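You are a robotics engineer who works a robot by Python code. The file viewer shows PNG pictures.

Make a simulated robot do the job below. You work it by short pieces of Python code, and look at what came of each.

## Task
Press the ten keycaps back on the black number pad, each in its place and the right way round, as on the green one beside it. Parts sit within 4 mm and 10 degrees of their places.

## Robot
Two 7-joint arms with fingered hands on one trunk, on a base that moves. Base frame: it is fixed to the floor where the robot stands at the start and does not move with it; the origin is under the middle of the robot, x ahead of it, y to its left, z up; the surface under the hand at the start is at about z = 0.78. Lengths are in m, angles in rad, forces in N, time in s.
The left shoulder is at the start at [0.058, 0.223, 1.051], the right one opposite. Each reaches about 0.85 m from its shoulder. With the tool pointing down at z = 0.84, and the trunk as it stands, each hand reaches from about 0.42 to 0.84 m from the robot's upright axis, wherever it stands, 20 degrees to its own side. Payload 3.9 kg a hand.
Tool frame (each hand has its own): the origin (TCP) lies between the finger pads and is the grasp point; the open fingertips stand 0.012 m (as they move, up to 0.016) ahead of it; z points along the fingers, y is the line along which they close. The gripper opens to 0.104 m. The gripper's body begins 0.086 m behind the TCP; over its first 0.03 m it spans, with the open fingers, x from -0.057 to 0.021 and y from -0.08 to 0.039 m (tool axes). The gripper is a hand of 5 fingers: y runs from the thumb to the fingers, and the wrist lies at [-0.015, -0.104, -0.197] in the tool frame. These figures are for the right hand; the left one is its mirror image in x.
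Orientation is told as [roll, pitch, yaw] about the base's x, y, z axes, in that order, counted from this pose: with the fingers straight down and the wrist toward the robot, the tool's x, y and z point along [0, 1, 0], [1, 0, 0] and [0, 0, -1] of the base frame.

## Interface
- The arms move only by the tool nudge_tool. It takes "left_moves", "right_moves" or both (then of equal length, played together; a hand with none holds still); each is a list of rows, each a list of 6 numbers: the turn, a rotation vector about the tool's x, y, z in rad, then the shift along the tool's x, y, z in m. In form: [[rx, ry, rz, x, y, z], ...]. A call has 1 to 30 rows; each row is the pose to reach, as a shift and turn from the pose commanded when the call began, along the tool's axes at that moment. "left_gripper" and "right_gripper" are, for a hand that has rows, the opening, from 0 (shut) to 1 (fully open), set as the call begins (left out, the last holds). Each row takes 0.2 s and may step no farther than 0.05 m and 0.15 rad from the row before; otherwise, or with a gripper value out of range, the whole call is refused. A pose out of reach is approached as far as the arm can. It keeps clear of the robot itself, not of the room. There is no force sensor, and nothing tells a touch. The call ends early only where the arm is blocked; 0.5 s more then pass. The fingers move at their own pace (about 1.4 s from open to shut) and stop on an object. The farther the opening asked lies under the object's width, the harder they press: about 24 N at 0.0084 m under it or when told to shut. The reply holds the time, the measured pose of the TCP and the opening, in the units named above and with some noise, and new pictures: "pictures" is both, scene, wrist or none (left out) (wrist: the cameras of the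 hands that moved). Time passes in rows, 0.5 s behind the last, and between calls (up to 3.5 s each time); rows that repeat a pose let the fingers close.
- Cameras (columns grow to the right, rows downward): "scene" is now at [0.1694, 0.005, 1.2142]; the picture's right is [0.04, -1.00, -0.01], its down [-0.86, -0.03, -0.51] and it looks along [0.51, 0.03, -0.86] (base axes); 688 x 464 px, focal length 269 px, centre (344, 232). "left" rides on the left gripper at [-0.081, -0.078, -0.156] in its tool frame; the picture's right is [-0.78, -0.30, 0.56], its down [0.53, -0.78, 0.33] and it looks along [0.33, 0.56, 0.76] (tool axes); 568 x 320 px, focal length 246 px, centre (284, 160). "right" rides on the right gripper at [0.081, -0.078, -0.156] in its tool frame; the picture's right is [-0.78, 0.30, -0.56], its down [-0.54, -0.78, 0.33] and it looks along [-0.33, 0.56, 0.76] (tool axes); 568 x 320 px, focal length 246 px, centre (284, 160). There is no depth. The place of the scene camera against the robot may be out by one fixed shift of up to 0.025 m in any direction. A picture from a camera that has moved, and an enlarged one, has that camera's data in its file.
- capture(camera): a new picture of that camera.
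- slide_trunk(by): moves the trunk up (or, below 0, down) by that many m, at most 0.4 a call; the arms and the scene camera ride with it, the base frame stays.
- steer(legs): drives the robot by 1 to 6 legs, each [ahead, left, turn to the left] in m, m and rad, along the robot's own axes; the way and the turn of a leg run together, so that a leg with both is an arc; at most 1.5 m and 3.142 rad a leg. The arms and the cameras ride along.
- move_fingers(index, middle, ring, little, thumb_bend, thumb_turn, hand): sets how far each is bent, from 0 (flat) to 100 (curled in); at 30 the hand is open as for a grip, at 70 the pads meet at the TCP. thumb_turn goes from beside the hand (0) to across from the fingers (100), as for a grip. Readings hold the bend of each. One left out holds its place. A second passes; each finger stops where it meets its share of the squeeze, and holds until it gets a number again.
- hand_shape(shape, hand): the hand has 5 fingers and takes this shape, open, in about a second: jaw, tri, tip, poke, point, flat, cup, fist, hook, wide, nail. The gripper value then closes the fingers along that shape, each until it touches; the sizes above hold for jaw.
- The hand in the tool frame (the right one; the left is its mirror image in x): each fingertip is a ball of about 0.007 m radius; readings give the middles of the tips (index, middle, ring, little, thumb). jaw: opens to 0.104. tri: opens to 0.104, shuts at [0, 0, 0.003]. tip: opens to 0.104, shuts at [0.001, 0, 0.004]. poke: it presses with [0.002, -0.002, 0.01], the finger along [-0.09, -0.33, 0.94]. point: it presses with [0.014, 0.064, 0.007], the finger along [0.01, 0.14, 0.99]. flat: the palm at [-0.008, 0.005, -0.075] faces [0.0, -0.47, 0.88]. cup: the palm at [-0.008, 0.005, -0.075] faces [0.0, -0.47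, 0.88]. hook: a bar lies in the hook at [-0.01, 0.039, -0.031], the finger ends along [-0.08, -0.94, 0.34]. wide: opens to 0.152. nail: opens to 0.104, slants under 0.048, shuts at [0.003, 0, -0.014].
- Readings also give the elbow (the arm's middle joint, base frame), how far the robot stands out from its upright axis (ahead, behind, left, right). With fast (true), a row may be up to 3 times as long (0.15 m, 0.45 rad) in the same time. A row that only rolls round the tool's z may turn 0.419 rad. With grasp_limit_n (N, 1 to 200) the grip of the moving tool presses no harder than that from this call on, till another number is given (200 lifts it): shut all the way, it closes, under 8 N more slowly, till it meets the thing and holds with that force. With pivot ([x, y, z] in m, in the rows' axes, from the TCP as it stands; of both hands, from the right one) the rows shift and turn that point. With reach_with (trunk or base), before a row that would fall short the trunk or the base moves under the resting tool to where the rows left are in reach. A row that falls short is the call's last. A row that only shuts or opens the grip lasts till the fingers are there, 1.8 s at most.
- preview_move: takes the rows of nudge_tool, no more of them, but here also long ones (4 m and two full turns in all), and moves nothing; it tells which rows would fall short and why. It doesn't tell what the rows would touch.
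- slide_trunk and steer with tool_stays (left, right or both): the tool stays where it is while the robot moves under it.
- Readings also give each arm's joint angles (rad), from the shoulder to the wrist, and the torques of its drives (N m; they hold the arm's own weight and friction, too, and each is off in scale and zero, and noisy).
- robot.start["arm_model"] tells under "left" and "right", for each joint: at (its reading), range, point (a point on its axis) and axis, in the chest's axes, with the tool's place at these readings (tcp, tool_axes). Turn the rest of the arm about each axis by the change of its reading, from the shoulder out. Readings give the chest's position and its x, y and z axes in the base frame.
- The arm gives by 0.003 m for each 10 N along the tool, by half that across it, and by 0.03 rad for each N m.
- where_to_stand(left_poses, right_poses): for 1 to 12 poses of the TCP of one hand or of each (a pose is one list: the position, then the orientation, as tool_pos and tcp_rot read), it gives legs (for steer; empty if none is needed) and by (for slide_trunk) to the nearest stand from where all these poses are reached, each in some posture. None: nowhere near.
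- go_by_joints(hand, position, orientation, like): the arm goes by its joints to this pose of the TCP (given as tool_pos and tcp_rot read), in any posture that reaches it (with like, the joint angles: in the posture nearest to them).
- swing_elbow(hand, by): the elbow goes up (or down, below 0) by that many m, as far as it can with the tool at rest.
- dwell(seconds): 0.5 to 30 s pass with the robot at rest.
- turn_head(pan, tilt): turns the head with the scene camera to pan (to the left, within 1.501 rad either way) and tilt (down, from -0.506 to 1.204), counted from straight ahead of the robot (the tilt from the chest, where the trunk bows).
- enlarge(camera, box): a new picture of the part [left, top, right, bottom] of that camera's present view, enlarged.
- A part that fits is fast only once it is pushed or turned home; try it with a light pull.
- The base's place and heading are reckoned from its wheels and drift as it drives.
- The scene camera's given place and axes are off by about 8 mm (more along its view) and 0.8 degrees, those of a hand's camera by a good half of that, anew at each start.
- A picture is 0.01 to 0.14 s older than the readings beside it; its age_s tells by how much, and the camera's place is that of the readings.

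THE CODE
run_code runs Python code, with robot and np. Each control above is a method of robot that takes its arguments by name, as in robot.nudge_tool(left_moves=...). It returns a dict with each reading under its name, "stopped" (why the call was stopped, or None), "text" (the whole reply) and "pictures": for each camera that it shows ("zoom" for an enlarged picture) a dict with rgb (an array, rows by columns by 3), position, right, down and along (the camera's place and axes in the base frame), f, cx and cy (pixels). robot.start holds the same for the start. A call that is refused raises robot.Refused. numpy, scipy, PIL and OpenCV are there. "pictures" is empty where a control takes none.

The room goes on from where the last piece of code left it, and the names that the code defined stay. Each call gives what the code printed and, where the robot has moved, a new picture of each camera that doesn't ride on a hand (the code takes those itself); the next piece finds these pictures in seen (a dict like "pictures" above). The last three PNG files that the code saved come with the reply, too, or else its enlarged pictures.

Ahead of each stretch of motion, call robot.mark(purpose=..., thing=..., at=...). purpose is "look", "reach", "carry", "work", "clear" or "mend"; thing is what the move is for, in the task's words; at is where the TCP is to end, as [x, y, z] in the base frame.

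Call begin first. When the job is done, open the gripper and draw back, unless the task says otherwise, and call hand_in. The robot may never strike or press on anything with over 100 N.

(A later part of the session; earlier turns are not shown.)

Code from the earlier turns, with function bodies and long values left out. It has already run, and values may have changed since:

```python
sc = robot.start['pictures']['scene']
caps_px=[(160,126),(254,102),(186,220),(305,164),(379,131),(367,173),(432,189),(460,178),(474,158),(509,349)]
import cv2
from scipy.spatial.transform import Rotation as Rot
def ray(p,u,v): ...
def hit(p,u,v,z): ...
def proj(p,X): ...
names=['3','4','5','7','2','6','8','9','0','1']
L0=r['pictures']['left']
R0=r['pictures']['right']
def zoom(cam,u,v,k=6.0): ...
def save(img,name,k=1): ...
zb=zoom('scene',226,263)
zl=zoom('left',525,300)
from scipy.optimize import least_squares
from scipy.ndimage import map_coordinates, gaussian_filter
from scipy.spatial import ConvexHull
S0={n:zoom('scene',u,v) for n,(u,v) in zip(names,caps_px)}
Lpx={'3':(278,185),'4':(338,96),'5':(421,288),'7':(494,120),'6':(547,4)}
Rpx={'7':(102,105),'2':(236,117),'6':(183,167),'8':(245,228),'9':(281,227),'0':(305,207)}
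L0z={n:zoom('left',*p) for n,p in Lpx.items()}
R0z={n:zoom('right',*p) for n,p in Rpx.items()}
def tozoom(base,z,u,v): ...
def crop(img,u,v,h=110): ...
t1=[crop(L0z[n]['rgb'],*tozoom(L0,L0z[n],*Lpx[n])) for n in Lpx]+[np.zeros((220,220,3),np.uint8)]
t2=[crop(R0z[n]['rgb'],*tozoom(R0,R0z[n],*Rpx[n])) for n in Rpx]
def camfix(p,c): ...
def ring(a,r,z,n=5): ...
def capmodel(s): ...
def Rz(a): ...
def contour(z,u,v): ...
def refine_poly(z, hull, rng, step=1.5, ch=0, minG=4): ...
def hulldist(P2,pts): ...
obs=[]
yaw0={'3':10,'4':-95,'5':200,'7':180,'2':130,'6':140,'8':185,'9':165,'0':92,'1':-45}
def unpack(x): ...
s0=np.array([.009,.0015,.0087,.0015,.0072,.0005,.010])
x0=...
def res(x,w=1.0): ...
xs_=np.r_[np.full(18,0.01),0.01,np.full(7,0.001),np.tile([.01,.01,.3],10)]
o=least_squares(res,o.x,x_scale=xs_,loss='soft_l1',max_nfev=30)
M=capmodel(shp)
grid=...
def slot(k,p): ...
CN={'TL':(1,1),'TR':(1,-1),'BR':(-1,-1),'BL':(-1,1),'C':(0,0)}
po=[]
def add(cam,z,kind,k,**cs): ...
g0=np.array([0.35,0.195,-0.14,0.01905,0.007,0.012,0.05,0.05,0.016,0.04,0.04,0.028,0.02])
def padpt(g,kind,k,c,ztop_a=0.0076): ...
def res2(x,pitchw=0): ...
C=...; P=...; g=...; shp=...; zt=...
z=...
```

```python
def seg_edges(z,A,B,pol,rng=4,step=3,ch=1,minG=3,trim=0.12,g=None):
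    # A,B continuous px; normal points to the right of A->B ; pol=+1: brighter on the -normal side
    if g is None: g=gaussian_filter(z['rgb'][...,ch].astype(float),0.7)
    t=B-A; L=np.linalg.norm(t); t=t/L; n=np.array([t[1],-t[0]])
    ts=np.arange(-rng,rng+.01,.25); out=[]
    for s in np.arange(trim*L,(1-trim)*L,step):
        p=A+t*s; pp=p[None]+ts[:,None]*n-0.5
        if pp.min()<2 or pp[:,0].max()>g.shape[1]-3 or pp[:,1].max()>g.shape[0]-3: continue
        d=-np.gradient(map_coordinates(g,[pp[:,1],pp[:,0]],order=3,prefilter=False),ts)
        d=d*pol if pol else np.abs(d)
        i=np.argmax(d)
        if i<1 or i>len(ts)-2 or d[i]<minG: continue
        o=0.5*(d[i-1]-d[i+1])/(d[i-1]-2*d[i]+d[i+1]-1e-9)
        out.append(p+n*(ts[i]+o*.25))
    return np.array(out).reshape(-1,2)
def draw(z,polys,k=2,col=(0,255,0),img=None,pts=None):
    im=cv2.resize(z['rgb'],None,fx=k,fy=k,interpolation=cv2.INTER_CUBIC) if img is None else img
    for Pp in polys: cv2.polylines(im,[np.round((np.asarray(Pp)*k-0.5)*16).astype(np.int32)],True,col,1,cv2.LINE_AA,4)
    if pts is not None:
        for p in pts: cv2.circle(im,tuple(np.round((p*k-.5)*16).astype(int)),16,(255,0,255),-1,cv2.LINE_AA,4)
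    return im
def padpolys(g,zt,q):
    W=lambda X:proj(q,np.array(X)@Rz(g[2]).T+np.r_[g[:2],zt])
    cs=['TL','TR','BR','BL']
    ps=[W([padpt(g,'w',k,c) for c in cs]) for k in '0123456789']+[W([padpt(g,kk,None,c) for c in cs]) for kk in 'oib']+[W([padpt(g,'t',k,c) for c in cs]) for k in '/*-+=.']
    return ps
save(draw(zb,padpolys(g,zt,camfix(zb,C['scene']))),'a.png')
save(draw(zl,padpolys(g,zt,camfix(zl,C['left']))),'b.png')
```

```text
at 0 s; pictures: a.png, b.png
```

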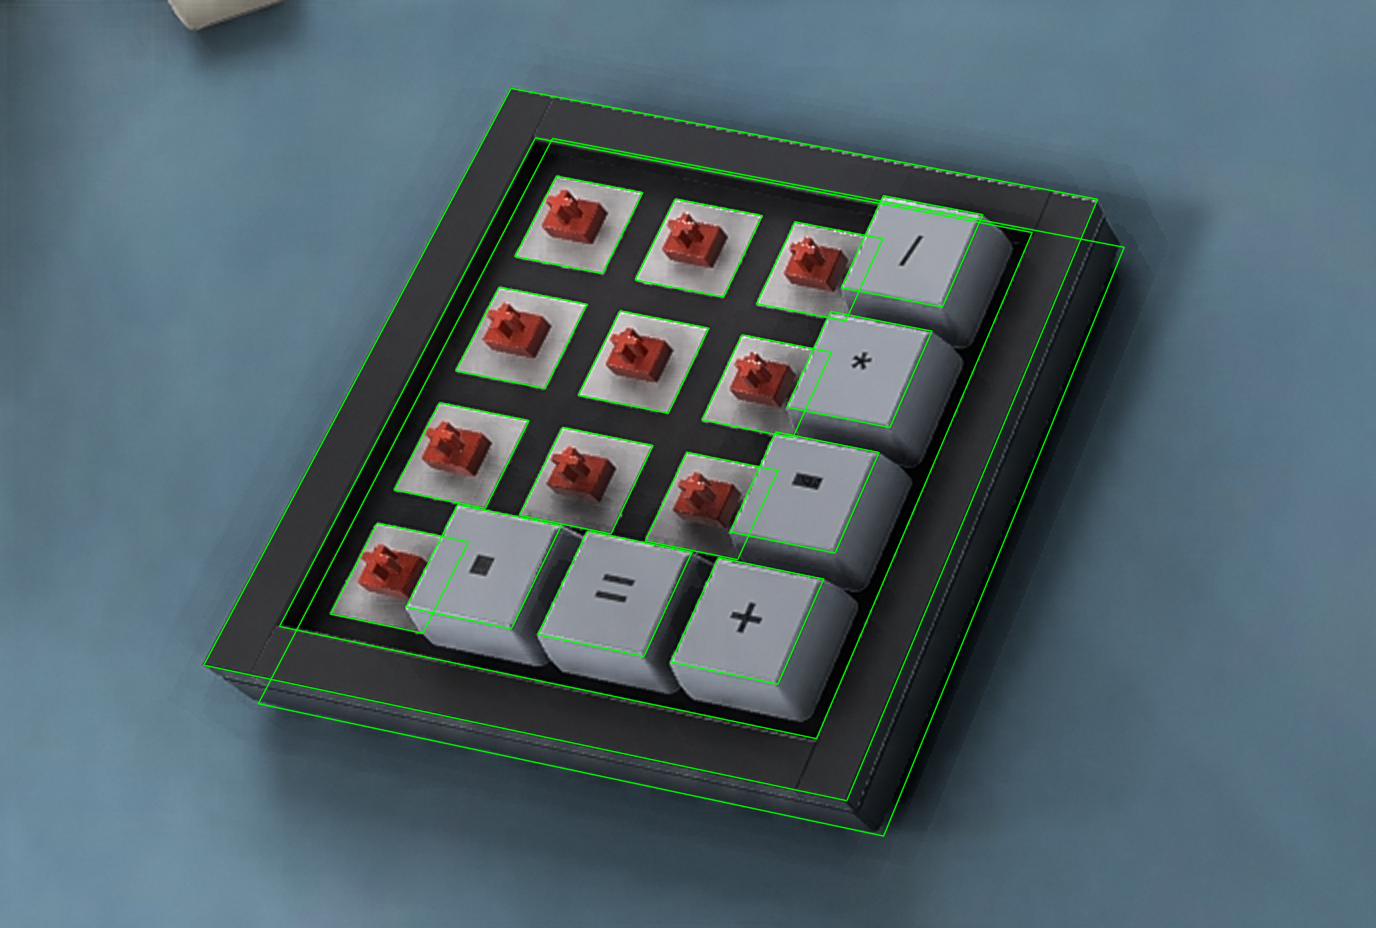

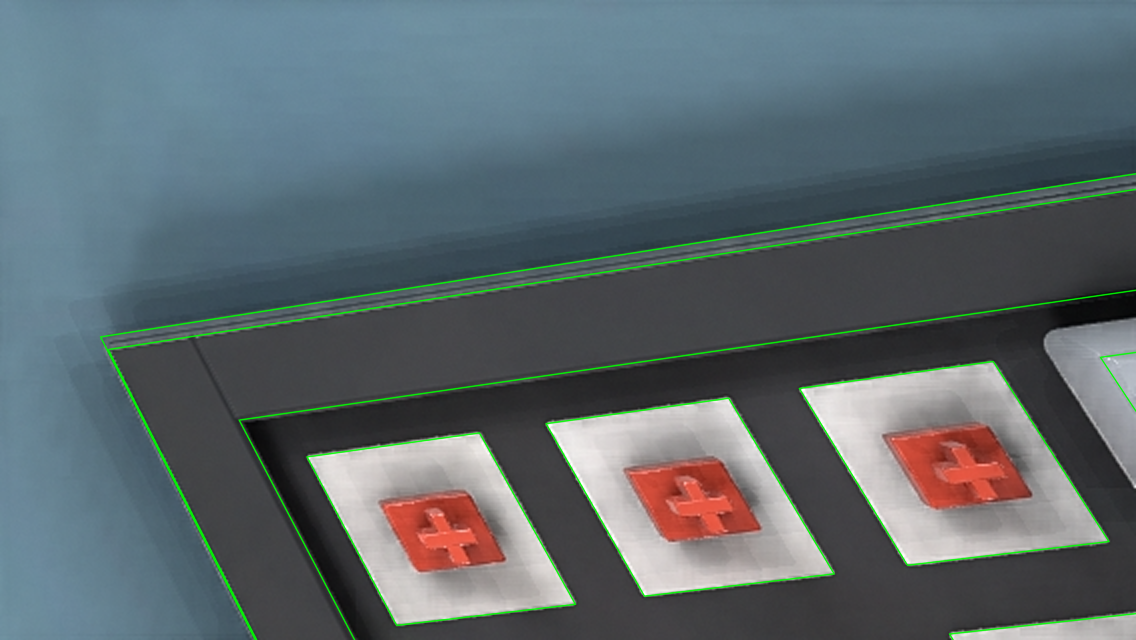

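```python
zt1=zoom('right',252,290); zt2=zoom('right',305,148); zt3=zoom('scene',438,112); zt4=zoom('scene',430,66)
zt5=zoom('left',310,285); zt6=zoom('left',258,150); zt7=zoom('scene',60,72); zt8=zoom('scene',98,30)
save(np.vstack([np.hstack([zt1['rgb'],zt2['rgb']]),np.hstack([zt5['rgb'],zt6['rgb']])]),'a.png',1.3)
save(np.vstack([np.hstack([zt3['rgb'],zt4['rgb']]),np.hstack([zt7['rgb'],zt8['rgb']])]),'b.png',1)
```

```text
at 0 s; pictures: a.png, b.png
```

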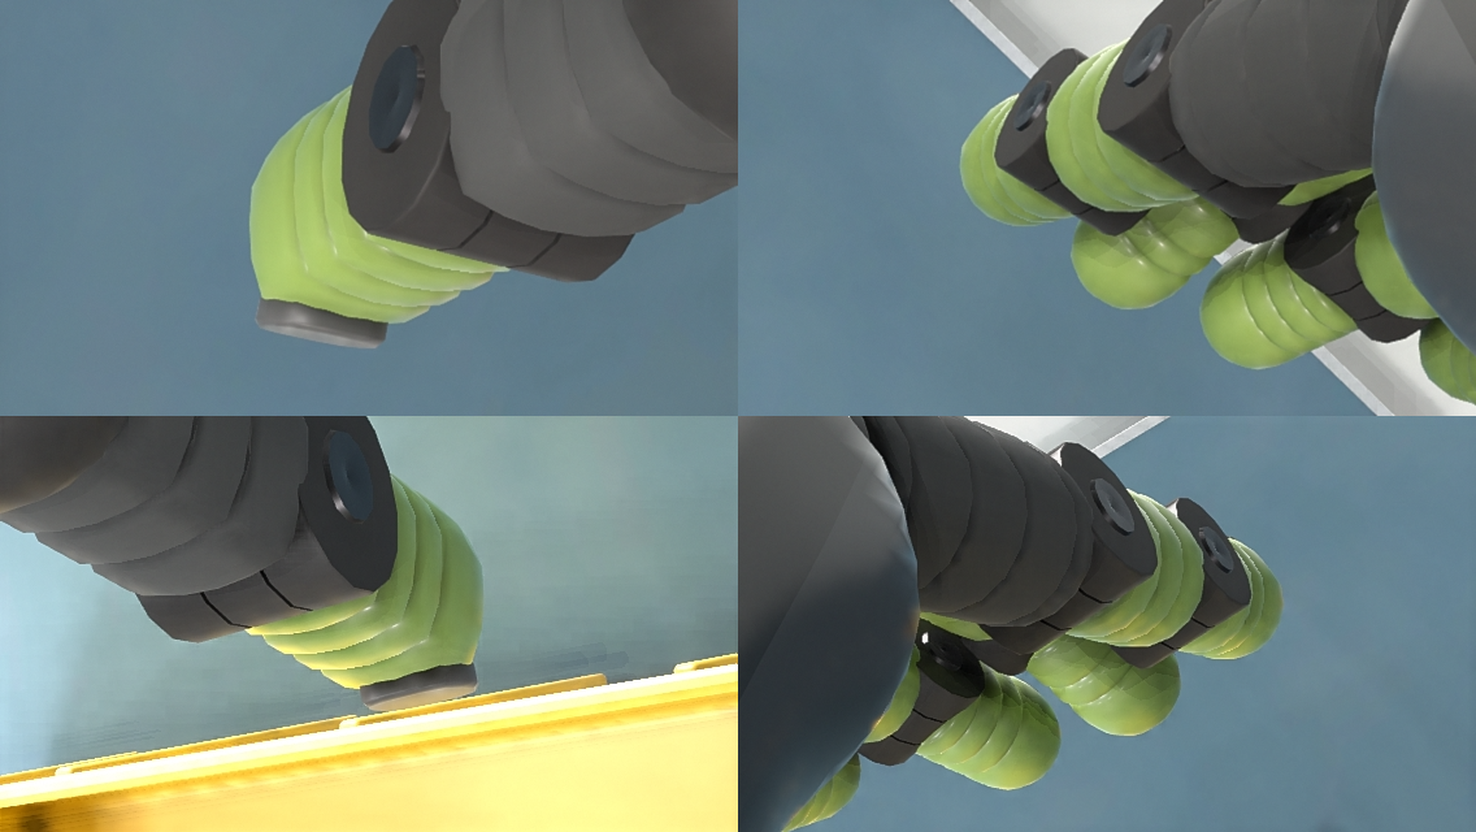

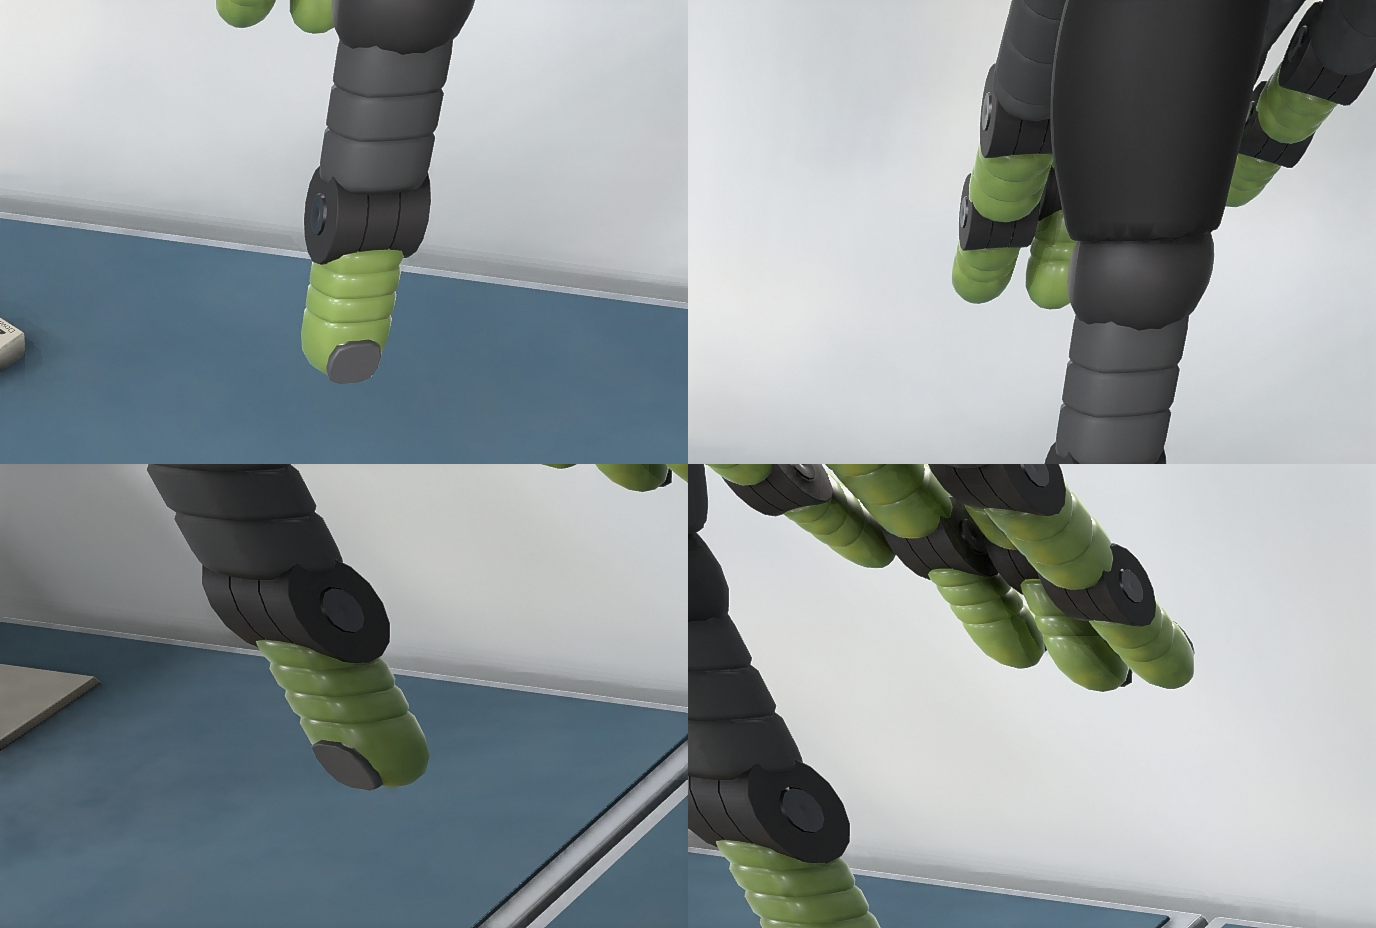

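```python
AM=robot.start['arm_model']
B0=np.array([[0,1,0],[1,0,0],[0,0,-1.]]).T
def Rtool(rpy): return Rot.from_euler('xyz',rpy).as_matrix()@B0
def rod(a,t):
    K=np.array([[0,-a[2],a[1]],[a[2],0,-a[0]],[-a[1],a[0],0]]); return np.eye(3)+np.sin(t)*K+(1-np.cos(t))*K@K
ARM={h:dict(at=np.array(AM[h]['at']),rng=np.array(AM[h]['range']),pt=np.array(AM[h]['point']),ax=np.array(AM[h]['axis'])/np.linalg.norm(AM[h]['axis'],axis=1)[:,None],tcp=np.array(AM[h]['tcp']),R=np.array(AM[h]['tool_axes']).T) for h in AM}
def fk(h,q):
    A=ARM[h]; R=np.eye(3); t=np.zeros(3); pts=[];axs=[]
    for i in range(7):
        pts.append(R@A['pt'][i]+t); axs.append(R@A['ax'][i])
        Ri=rod(A['ax'][i],q[i]-A['at'][i]); t=t+R@(A['pt'][i]-Ri@A['pt'][i]); R=R@Ri
    return R@A['tcp']+t,R@A['R'],np.array(pts),np.array(axs)
def logR(R):
    c=np.clip((np.trace(R)-1)/2,-1,1); th=np.arccos(c); v=np.array([R[2,1]-R[1,2],R[0,2]-R[2,0],R[1,0]-R[0,1]])/2
    if th>3.1: return Rot.from_matrix(R).as_rotvec()
    return v if th<1e-6 else v*th/np.sin(th)
def ik(h,p,R,q,chest,it=60,marg=0.03,center=0.0):
    cp,cR=chest; p=cR.T@(p-cp); R=cR.T@R; lo=ARM[h]['rng'][:,0]+marg; hi=ARM[h]['rng'][:,1]-marg; q=np.clip(q,lo,hi)
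    for k in range(it):
        t,Rt,pts,axs=fk(h,q); e=np.r_[p-t,0.3*logR(R@Rt.T)]
        if np.linalg.norm(e)<3e-4 and k>0: return q,True
        J=np.vstack([np.cross(axs,t-pts).T,0.3*axs.T]); act=np.ones(7)
        for _ in range(3):
            Ja=J*act; Jp=Ja.T@np.linalg.inv(Ja@Ja.T+2e-4*np.eye(6)); dq=Jp@e
            if center and k<4:
                u=(q-(lo+hi)/2)/((hi-lo)/2); dq=dq+act*((np.eye(7)-Jp@Ja)@(-center*u**3*act))
            bad=((q<=lo+1e-6)&(dq<0))|((q>=hi-1e-6)&(dq>0))
            if not bad.any(): break
            act[bad]=0
        m=np.abs(dq).max()
        q=np.clip(q+dq*min(1,0.4/max(m,1e-9)),lo,hi)
    return q,False
st=robot.start
chest0=(np.array(st['chest position']),np.array(st['chest axes']).T)
for h in ('left','right'):
    t,R,pts,_=fk(h,np.array(st[h+'_joint angles'])); print(chest0[0]+chest0[1]@t,st[h+'_tool_pos'],chest0[0]+chest0[1]@pts[3])
import time
def yawrange(h,p,chest,q0=None):
    y0=45 if h=='right' else -45
    q0=ARM[h]['at'] if q0 is None else q0
    q,ok=ik(h,p,Rtool([0,0,np.radians(y0)]),q0,chest,it=100,center=0.3)
    if not ok: return None
    out=[]
    for s in (-1,1):
        qq=q;y=y0
        while abs(y)<300:
            q2,ok=ik(h,p,Rtool([0,0,np.radians(y+5*s)]),qq,chest,it=25,center=0.3)
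            if not ok: break
            qq=q2;y+=5*s
        out.append(y)
    return out
t0=time.time()
for dz in (0,0.1,0.2):
    ch=(chest0[0]+[0,0,dz],chest0[1])
    print('dz',dz)
    for n in names+['pad']:
        p=np.r_[P[n][:2],0.79] if n!='pad' else np.r_[g[:2],0.81]
        print('  ',n,p[:2],'L',yawrange('left',p,ch),'R',yawrange('right',p,ch))
print(time.time()-t0)
```

```text
[0.522  0.3213 1.0424] [0.524, 0.323, 1.0414] [0.2865 0.4506 0.9912]
[ 0.4905 -0.108   1.0153] [0.4922, -0.1066, 1.0129] [ 0.3448 -0.3828  1.0626]
dz 0
   3 [0.7024 0.4578] L None R None
   4 [0.8077 0.254 ] L None R None
   5 [0.4388 0.3033] L [-220, 110] R None
   7 [0.593 0.095] L [-135, 125] R [-50, 50]
   2 [ 0.7115 -0.0692] L [-45, 10] R None
   6 [ 0.5733 -0.0405] L [-130, 85] R [-120, 50]
   8 [ 0.5349 -0.1725] L [-115, 25] R [-300, 45]
   9 [ 0.5677 -0.2355] L [-80, -20] R None
   0 [ 0.6282 -0.2754] L None R None
   1 [ 0.2368 -0.2488] L [-150, -45] R None
   pad [0.3565 0.2053] L [-260, -45] R [-5, 90]
dz 0.1
   3 [0.7024 0.4578] L None R None
   4 [0.8077 0.254 ] L None R None
   5 [0.4388 0.3033] L [-215, 110] R None
   7 [0.593 0.095] L [-125, 115] R [-40, 50]
   2 [ 0.7115 -0.0692] L None R None
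   6 [ 0.5733 -0.0405] L [-120, 75] R [-110, 50]
   8 [ 0.5349 -0.1725] L [-110, 20] R [-300, 45]
   9 [ 0.5677 -0.2355] L [-65, -30] R None
   0 [ 0.6282 -0.2754] L None R None
   1 [ 0.2368 -0.2488] L [-150, -25] R None
   pad [0.3565 0.2053] L [-265, -5] R [-10, 90]
dz 0.2
   3 [0.7024 0.4578] L None R None
   4 [0.8077 0.254 ] L None R None
   5 [0.4388 0.3033] L [-210, 220] R None
   7 [0.593 0.095] L [-100, 90] R [-25, 45]
   2 [ 0.7115 -0.0692] L None R None
   6 [ 0.5733 -0.0405] L [-100, 55] R [-85, 50]
   8 [ 0.5349 -0.1725] L [-90, 5] R [-150, 45]
   9 [ 0.5677 -0.2355] L None R [-130, 45]
   0 [ 0.6282 -0.2754] L None R None
   1 [ 0.2368 -0.2488] L [-145, -10] R [25, 70]
   pad [0.3565 0.2053] L [-275, 110] R [-10, 90]
8.404769897460938
at 0 s; pictures: none, as the robot has not moved
```

```python
for h in ('left','right'):
    t,R,pts,axs=fk(h,np.zeros(7)); print(h,t,'\n',R,'\n',np.hstack([pts,axs]))
scq=camfix(sc,C['scene'])
print('front edge',[hit(scq,u,v,zt)[:2] for u,v in [(0,308),(300,381),(550,443)]])
print('wall',[hit(scq,u,v,zt)[:2] for u,v in [(128,77),(330,102),(512,126),(688,149)]])
print('yellow base',[hit(scq,u,v,zt)[:2] for u,v in [(167,213),(122,280),(0,251)]])
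print('brush',[hit(scq,u,v,zt+0.02)[:2] for u,v in [(211,117),(240,134)]])
print('green',[hit(scq,u,v,zt+0.015)[:2] for u,v in [(425,258),(468,299),(429,340),(386,293)]])
print('red',[hit(scq,u,v,zt+0.04)[:2] for u,v in [(600,240),(583,252),(620,382)]])
r=robot.enlarge(camera='scene',box=[0,130,200,290]); zy=r['pictures']['zoom']; save(zy['rgb'],'a.png',1.5)
r=robot.enlarge(camera='scene',box=[230,350,440,464]); save(r['pictures']['zoom']['rgb'],'b.png',1.5)
print(robot.where_to_stand(left_poses=[[0.8077,0.254,0.79,0,0,0]])['text'])
print(robot.where_to_stand(left_poses=[[0.7024,0.4578,0.79,0,0,0.46],[0.3565,0.2053,0.81,0,0,-0.16]])['text'])
```

```text
left [ 0.0042  0.2079 -0.85  ] 
 [[-0.0002  0.8001 -0.5999]
 [ 1.      0.0005  0.0005]
 [ 0.0008 -0.5999 -0.8001]] 
 [[ 0.0376  0.1527  0.0005  0.0001 -1.     -0.0008]
 [ 0.0375  0.2222  0.0005  1.      0.0002  0.0023]
 [ 0.0378  0.2223 -0.0977 -0.0023 -0.0008  1.    ]
 [ 0.0583  0.2225 -0.327   0.0002 -1.     -0.0008]
 [ 0.0385  0.2226 -0.4238 -0.0023 -0.0007  1.    ]
 [ 0.039   0.2227 -0.6295  0.0002 -1.     -0.0008]
 [ 0.039   0.2228 -0.6844 -0.0023 -0.0007  1.    ]]
right [ 0.0042 -0.2081 -0.8503] 
 [[-0.0003  0.8    -0.6001]
 [ 1.      0.0005  0.0004]
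 [ 0.0007 -0.6001 -0.8   ]] 
 [[ 0.0376 -0.1544  0.0002  0.0001 -1.     -0.0008]
 [ 0.0377 -0.2239  0.0001 -1.     -0.0001 -0.0021]
 [ 0.0379 -0.2238 -0.0981  0.0022  0.0008 -1.    ]
 [ 0.0584 -0.2236 -0.3274  0.0002 -1.     -0.0008]
 [ 0.0386 -0.2235 -0.4241  0.0021  0.0007 -1.    ]
 [ 0.039  -0.2233 -0.6298  0.0002 -1.     -0.0007]
 [ 0.0392 -0.2232 -0.6849  0.0022  0.0007 -1.    ]]
front edge [array([0.263 , 0.5492]), array([0.182 , 0.0557]), array([ 0.1266, -0.2737])]
wall [array([0.9117, 0.6383]), array([0.8234, 0.0582]), array([ 0.7488, -0.3937]), array([ 0.6863, -0.7773])]
yellow base [array([0.4567, 0.3517]), array([0.3179, 0.3759]), array([0.3619, 0.6197])]
brush [array([0.7221, 0.3353]), array([0.6657, 0.2517])]
green [array([ 0.3748, -0.1371]), array([ 0.3062, -0.1973]), array([ 0.2422, -0.1285]), array([ 0.3102, -0.0681])]
red [array([ 0.4092, -0.4265]), array([ 0.385 , -0.3888]), array([ 0.1979, -0.3605])]
legs: [[0.075, 0.075, 0.0], [0.0, 0.0, -0.524]]
by: 0.0
legs: [[0.075, 0.225, 0.0]]
by: 0.0
at 0 s; pictures: scene, a.png, b.png
```

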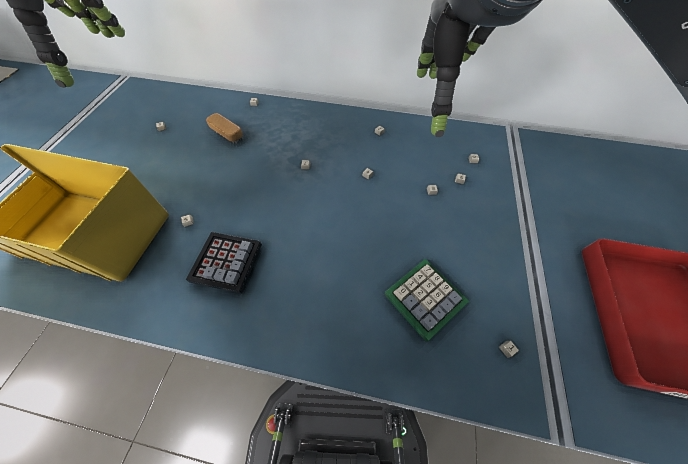

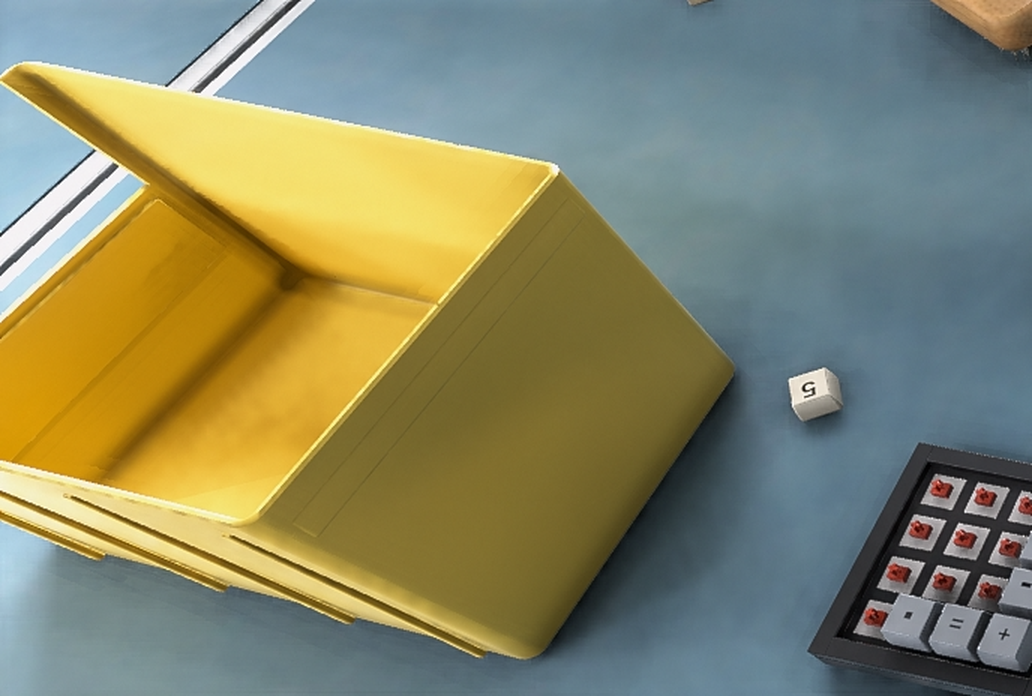

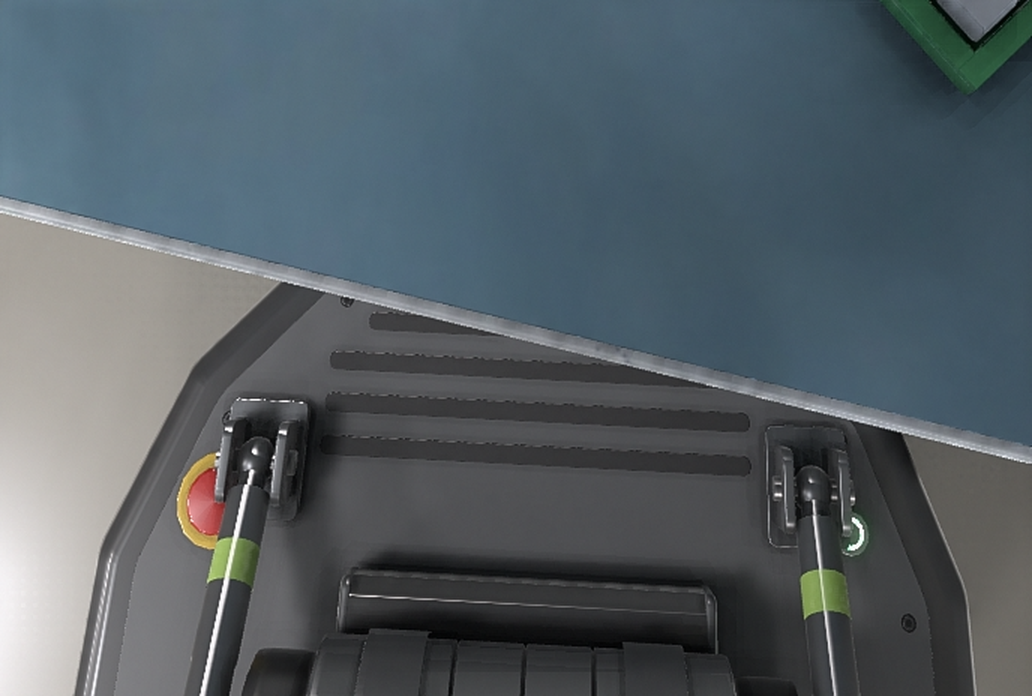

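```python
zyq=camfix(zy,C['scene'])
def vert_height(q,top,bot):
    b=hit(q,*bot,zt); o,d=ray(q,*top); s=((b-o)[:2]@d[:2])/(d[:2]@d[:2]); return b,o+s*d
print(vert_height(zyq,(555/1.5,168/1.5),(735/1.5,372/1.5)))
print(vert_height(zyq,(245/1.5,524/1.5),(538/1.5,657/1.5)))
def tri(*pairs):
    A=np.zeros((3,3));b=np.zeros(3)
    for q,u,v in pairs:
        o,d=ray(q,u,v); Pm=np.eye(3)-np.outer(d,d); A+=Pm;b+=Pm@o
    return np.linalg.solve(A,b)
print('bin top corner',tri((zyq,555/1.5,168/1.5),(camfix(L0,C['left']),728/2,583/2)))
print('bin far top', hit(zyq,20/1.5,65/1.5,0.9))
# analytic IK (left-arm form; the right arm by mirroring)
E0=np.array([0.0205,0,-0.3275]); F0=np.array([-0.0198,0,-0.3025]); SH=np.array([0.0376,0.223,0.0004])
RT0=np.array([[0,.8,-.6],[1,0,0],[0,-.6,-.8]]); WT=np.array([0.0148,-0.1044,-0.197])
MY=np.diag([1,-1,1.]); MX=np.diag([-1,1,1.])
LO,HI=ARM['left']['rng'].T
PSI=np.radians(np.arange(-180,180,6.))
def aik(h,p,R,chest,psi=PSI):
    cp,cR=chest; p=cR.T@(p-cp); R=cR.T@R
    if h=='right': p=MY@p; R=MY@R@MX
    W=p+R@WT-SH; d=np.linalg.norm(W); a=np.linalg.norm(E0); b=np.linalg.norm(F0)
    c=(d*d-a*a-b*b)/(2*a*b)
    if c>1: return None
    q4=np.arccos(c)+np.arctan2(0.0205,0.3275)+np.arctan2(0.0198,0.3025)
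    R4=rod(np.array([0,-1.,0]),q4); W0=E0+R4@F0; u0=W0/np.linalg.norm(W0); e0=E0-(E0@u0)*u0; e0/=np.linalg.norm(e0)
    u=W/d; dn=np.array([0,0,-1.]); dn=dn-(dn@u)*u; dn/=np.linalg.norm(dn); sd=np.cross(u,dn)
    e=np.cos(psi)[:,None]*dn+np.sin(psi)[:,None]*sd
    Fa=np.stack([np.broadcast_to(u,e.shape),e,np.cross(u,e)],2); Rs=Fa@np.stack([u0,e0,np.cross(u0,e0)],0)
    q2=np.arcsin(-Rs[:,1,2]); q1=-np.arctan2(Rs[:,0,2],Rs[:,2,2]); q3=np.arctan2(Rs[:,1,0],Rs[:,1,1])
    Rw=np.transpose(Rs@R4,(0,2,1))@(R@RT0.T)
    be=np.arccos(np.clip(Rw[:,2,2],-1,1)); al=np.arctan2(Rw[:,1,2],Rw[:,0,2]); ga=np.arctan2(Rw[:,2,1],-Rw[:,2,0])
    wr=lambda x:(x+np.pi)%(2*np.pi)-np.pi
    q1=(q1+1.6)%(2*np.pi)-1.6
    Q=np.stack([np.stack([q1,q2,q3,np.full_like(q1,q4),al,-be,ga],1),np.stack([q1,q2,q3,np.full_like(q1,q4),wr(al+np.pi),be,wr(ga+np.pi)],1)])
    El=Rs@E0+SH
    if h=='right': El=El@MY
    return Q,El@cR.T+cp,El
for h in ('left','right'):
    Q,El,_=aik(h,np.array(st[h+'_tool_pos']),Rtool(st[h+'_tcp_rot']),chest0,np.radians(np.arange(-180,180,.5)))
    dd=np.linalg.norm(Q-np.array(st[h+'_joint angles']),axis=2); i=np.unravel_index(dd.argmin(),dd.shape); print(h,i,Q[i],El[i[1]])
def chest_at(x,y,hd,dz=0):
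    return (np.array([x,y,0])+Rz(hd)@(chest0[0]+[0,0,dz]),Rz(hd)@chest0[1])
def margin(h,p,R,chest,br):
    r=aik(h,p,R,chest)
    if r is None: return -1
    Q,El,Ec=r; Q=Q[br]; m=np.minimum(Q-LO,HI-Q); m[:,3]=np.minimum(Q[:,3]-0.3,HI[3]-Q[:,3]); m=m.min(1)
    ok=(El[:,2]>0.90)&((np.abs(Ec[:,1])>0.2)|(Ec[:,0]>0.22))&(El[:,2]<chest[0][2]+0.2)
    return m[ok].max() if ok.any() else -1
def ymap(h,p,chest,br,ys=range(-180,180,10)):
    return ''.join((lambda m:'#' if m>0.25 else '+' if m>0.08 else '.')(margin(h,p,Rtool([0,0,np.radians(y)]),chest,br))+('|' if (y+10)%90==0 else '') for y in ys)
for stand in [(0,0,0,0),(0.07,0,-0.16,0),(0.07,0,-0.16,0.1)]:
    print(stand,'  columns from -180 in 10 deg: left br0, right br1, right br0')
    ch=chest_at(*stand)
    for n in names+['pad']:
        p=np.r_[P[n][:2],0.79] if n!='pad' else np.r_[g[:2],0.81]
        print('%4s'%n,ymap('left',p,ch,0),' ',ymap('right',p,ch,1),' ',ymap('right',p,ch,0))
```

```text
(array([0.4511, 0.3457, 0.7813]), array([0.4552, 0.3424, 0.9053]))
(array([0.3162, 0.3722, 0.7813]), array([0.3132, 0.3734, 0.9023]))
bin top corner [0.4544 0.3405 0.9065]
bin far top [0.5033 0.5786 0.9   ]
left (np.int64(0), np.int64(431)) [ 1.4019  0.7887 -0.3756  1.8005  0.9837 -2.0124  0.4764] [0.2872 0.4504 0.9903]
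right (np.int64(1), np.int64(507)) [ 1.7392  0.5617 -1.0231  1.9797 -2.0181  1.9107 -1.9504] [ 0.3446 -0.3822  1.0617]
(0, 0, 0, 0)   columns from -180 in 10 deg: left br0, right br1, right br0
   3 .........|.......+#|########.|.........|   .........|.........|.........|.........|   .........|.........|.........|.........|
   4 .........|.........|.........|.........|   .........|.........|.........|.........|   .........|.........|.........|.........|
   5 #########|#########|+++++####|++....++#|   .........|.........|.........|.........|   .........|.........|.........|.........|
   7 .....+###|#########|#########|##++.....|   .........|.....++##|#####++##|##.......|   .........|.....++##|#########|##.......|
   2 .........|.....++#+|++.......|.........|   .........|....+####|###.##+..|.........|   .........|....+####|######+..|.........|
   6 ......###|#########|######++.|.........|   ......+++|+########|#####++##|#####+...|   ......+++|+########|#########|#####+...|
   8 .......+#|#########|++.......|.........|   +++++####|#########|#####.###|#########|   +++...+++|#########|#########|#########|
   9 .........|..+++++..|.........|.........|   ++++++###|#########|###+.####|######+++|   +++.+++##|#########|#########|######+++|
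   0 .........|.........|.........|.........|   ......+##|#########|##++#####|#+.......|   ......+##|#########|#########|#+.......|
   1 ....+++++|++++.....|.........|.........|   +++++....|.........|.........|..+++++++|   +++++....|.........|.........|..+++++++|
 pad #########|##++.....|......+..|..++#####|   .........|.........|.+++#####|+####+++.|   .........|.........|.+++#####|#####+++.|
(0.07, 0, -0.16, 0)   columns from -180 in 10 deg: left br0, right br1, right br0
   3 .........|...######|#########|####+....|   .........|.........|.........|.........|   .........|.........|.........|.........|
   4 .........|...+#####|########+|.........|   .........|.........|.........|.........|   .........|.........|.........|.........|
   5 #########|####++...|.........|....++##+|   .........|.........|.........|.........|   .........|.........|.........|.........|
   7 #########|#########|########+|++...++##|   .........|......+++|######+##|##++.....|   .........|......+++|#########|##++.....|
   2 ........#|#########|######+..|.........|   .........|...++####|###++###+|.........|   .........|...++####|########+|.........|
   6 #########|#########|########+|++...++##|   +......++|++#######|######+##|#######++|   +......++|++#######|#########|#######++|
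   8 .+#######|#########|###+++...|.........|   #########|#########|#####.+##|#########|   ##++...++|+########|#########|#########|
   9 .....+###|#########|+++......|.........|   ++++#####|#########|####.+###|#########|   +++...++#|#########|#########|#########|
   0 .........|++###++++|.........|.........|   ...+++###|#########|###.#####|###+.....|   ...+++###|#########|#########|###+.....|
   1 .+++++##+|++++.....|.........|.........|   +........|.........|.........|......+++|   +........|.........|.........|......+++|
 pad ++++++++.|.........|.........|...++++++|   .........|.........|.....++++|+.+++....|   .........|.........|.....++++|+++++....|
(0.07, 0, -0.16, 0.1)   columns from -180 in 10 deg: left br0, right br1, right br0
   3 .........|....#####|#########|###+.....|   .........|.........|.........|.........|   .........|.........|.........|.........|
   4 .........|....+####|#######+.|.........|   .........|.........|.........|.........|   .........|.........|.........|.........|
   5 #########|######+++|+....++++|...+++###|   .........|.........|.........|.........|   .........|.........|.........|.........|
   7 #########|#########|########+|+....++##|   .........|.......++|+#####+##|#++......|   .........|.......++|+########|#++......|
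   2 .........|#########|######...|.........|   .........|....+####|###+###+.|.........|   .........|....+####|#######+.|.........|
   6 #########|#########|########+|+....++##|   ........+|+++######|#########|######+..|   ........+|+++######|#########|######+..|
   8 ..+######|#########|###+++...|.........|   #########|#########|#####+###|#########|   ##++....+|+########|#########|#########|
   9 ......+##|#########|++.......|.........|   #########|#########|####+####|#########|   ++....++#|#########|#########|#########|
   0 .........|.+++++++.|.........|.........|   .....####|#########|###+#####|##+......|   .....####|#########|#########|##+......|
   1 .++++####|###+++...|.........|.........|   +++++++..|.........|.........|+++++++++|   +++++++..|.........|.........|+++++++++|
 pad #######++|++.......|.........|.++++####|   .........|.........|...++++++|+++++....|   .........|.........|...++++++|+++++....|
at 0 s; pictures: none, as the robot has not moved
```

```python
PSI2=np.radians(np.arange(-120,121,10.))
def margin2(h,p,R,chest):
    r=aik(h,p,R,chest,PSI2)
    if r is None: return np.array([-1,-1.])
    Q,El,Ec=r; m=np.minimum(Q-LO,HI-Q); m[...,3]=np.minimum((Q[...,3]-0.35),HI[3]-Q[...,3]); m=m.min(2)
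    ok=(El[:,2]>0.93)&((np.abs(Ec[:,1])>0.22)|(Ec[:,0]>0.22))&(El[:,2]<chest[0][2]+0.15)
    return m[:,ok].max(1) if ok.any() else np.array([-1,-1.])
def Rgrip(h,yaw,tau=0,sig=0):
    # tau>0 lifts the little-finger side; sig>0 lifts the index side
    s=1 if h=='right' else -1
    return Rz(yaw)@B0@rod(np.array([0,1.,0]),-s*tau)@rod(np.array([1.,0,0]),-sig)
print(Rgrip('right',0,0.3)@np.array([-1,0,0]),Rgrip('left',0,0.3)@np.array([1,0,0]),Rgrip('left',0,0,0.3)@np.array([0,1,0]))
padyaw=g[2]; nrm=np.array([np.cos(padyaw),np.sin(padyaw)]); lat=np.array([-nrm[1],nrm[0]])
def slotw(k): return np.r_[g[:2]+Rz(padyaw)[:2,:2]@slot(k,g[3]),zt+0.0256]
TAUS=np.radians([-15,0,15,30])
RG={(h,n,k,i):Rgrip(h,(P[n][2] if n!='pad' else padyaw)+k*np.pi/2,t) for h in('left','right') for n in names+['pad'] for k in range(4) for i,t in enumerate(TAUS)}
RES={}
t0=time.time()
def evalstand(a,b,hd,dz):
    xy=a*nrm+b*lat; ch=chest_at(xy[0],xy[1],np.radians(hd),dz); out={}
    for h in('left','right'):
        for k in range(4):
            for i in range(len(TAUS)):
                mp=margin2(h,slotw('5'),RG[h,'pad',k,i],ch)
                if mp.max()<0.05: continue
                for n in names:
                    mk=margin2(h,np.r_[P[n][:2],0.79],RG[h,n,k,i],ch); m=np.minimum(mp,mk)
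                    for br in (0,1):
                        if m[br]>0.05: out.setdefault(n,[]).append((round(m[br],2),h[0],br,k*90,int(round(np.degrees(TAUS[i])))))
    return out
for a in(-0.04,0.0,0.04,0.08):
  for b in np.arange(-0.15,0.36,0.05):
    for hd in(-40,-25,-10,5,20):
      for dz in(0,0.12):
        RES[a,round(b,2),hd,dz]=evalstand(a,b,hd,dz)
print(time.time()-t0)
def cover(o,thr=0.12): return ''.join(sorted(n for n in o if max(o[n])[0]>=thr))
rk=sorted(RES,key=lambda s:-len(cover(RES[s])))
for s in rk[:30]: print(s,cover(RES[s]))
```

```text
[ 0.     -0.9553  0.2955] [0.     0.9553 0.2955] [0.9553 0.     0.2955]
58.607805252075195
(-0.04, np.float64(-0.05), -40, 0.12) 0123456789
(-0.04, np.float64(0.0), -40, 0) 0123456789
(-0.04, np.float64(0.0), -40, 0.12) 0123456789
(-0.04, np.float64(0.05), -40, 0.12) 0123456789
(-0.04, np.float64(0.1), -40, 0.12) 0123456789
(-0.04, np.float64(0.2), 20, 0) 0123456789
(-0.04, np.float64(0.25), 20, 0) 0123456789
(-0.04, np.float64(0.3), 20, 0) 0123456789
(-0.04, np.float64(0.3), 20, 0.12) 0123456789
(-0.04, np.float64(0.35), 5, 0) 0123456789
(-0.04, np.float64(0.35), 20, 0) 0123456789
(-0.04, np.float64(0.35), 20, 0.12) 0123456789
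(0.0, np.float64(-0.1), -40, 0) 0123456789
(0.0, np.float64(-0.1), -40, 0.12) 0123456789
(0.0, np.float64(-0.1), -25, 0.12) 0123456789
(0.0, np.float64(-0.05), -40, 0.12) 0123456789
(0.0, np.float64(-0.05), -25, 0.12) 0123456789
(0.0, np.float64(-0.05), -10, 0) 0123456789
(0.0, np.float64(0.0), -40, 0.12) 0123456789
(0.0, np.float64(0.0), -25, 0.12) 0123456789
(0.0, np.float64(0.05), -25, 0.12) 0123456789
(0.0, np.float64(0.1), -40, 0.12) 0123456789
(0.0, np.float64(0.1), -25, 0.12) 0123456789
(0.0, np.float64(0.15), -40, 0.12) 0123456789
(0.0, np.float64(0.15), -10, 0) 0123456789
(0.0, np.float64(0.15), -10, 0.12) 0123456789
(0.0, np.float64(0.15), 20, 0) 0123456789
(0.0, np.float64(0.2), -10, 0) 0123456789
(0.0, np.float64(0.2), -10, 0.12) 0123456789
(0.0, np.float64(0.2), 20, 0) 0123456789
at 0 s; pictures: none, as the robot has not moved
```

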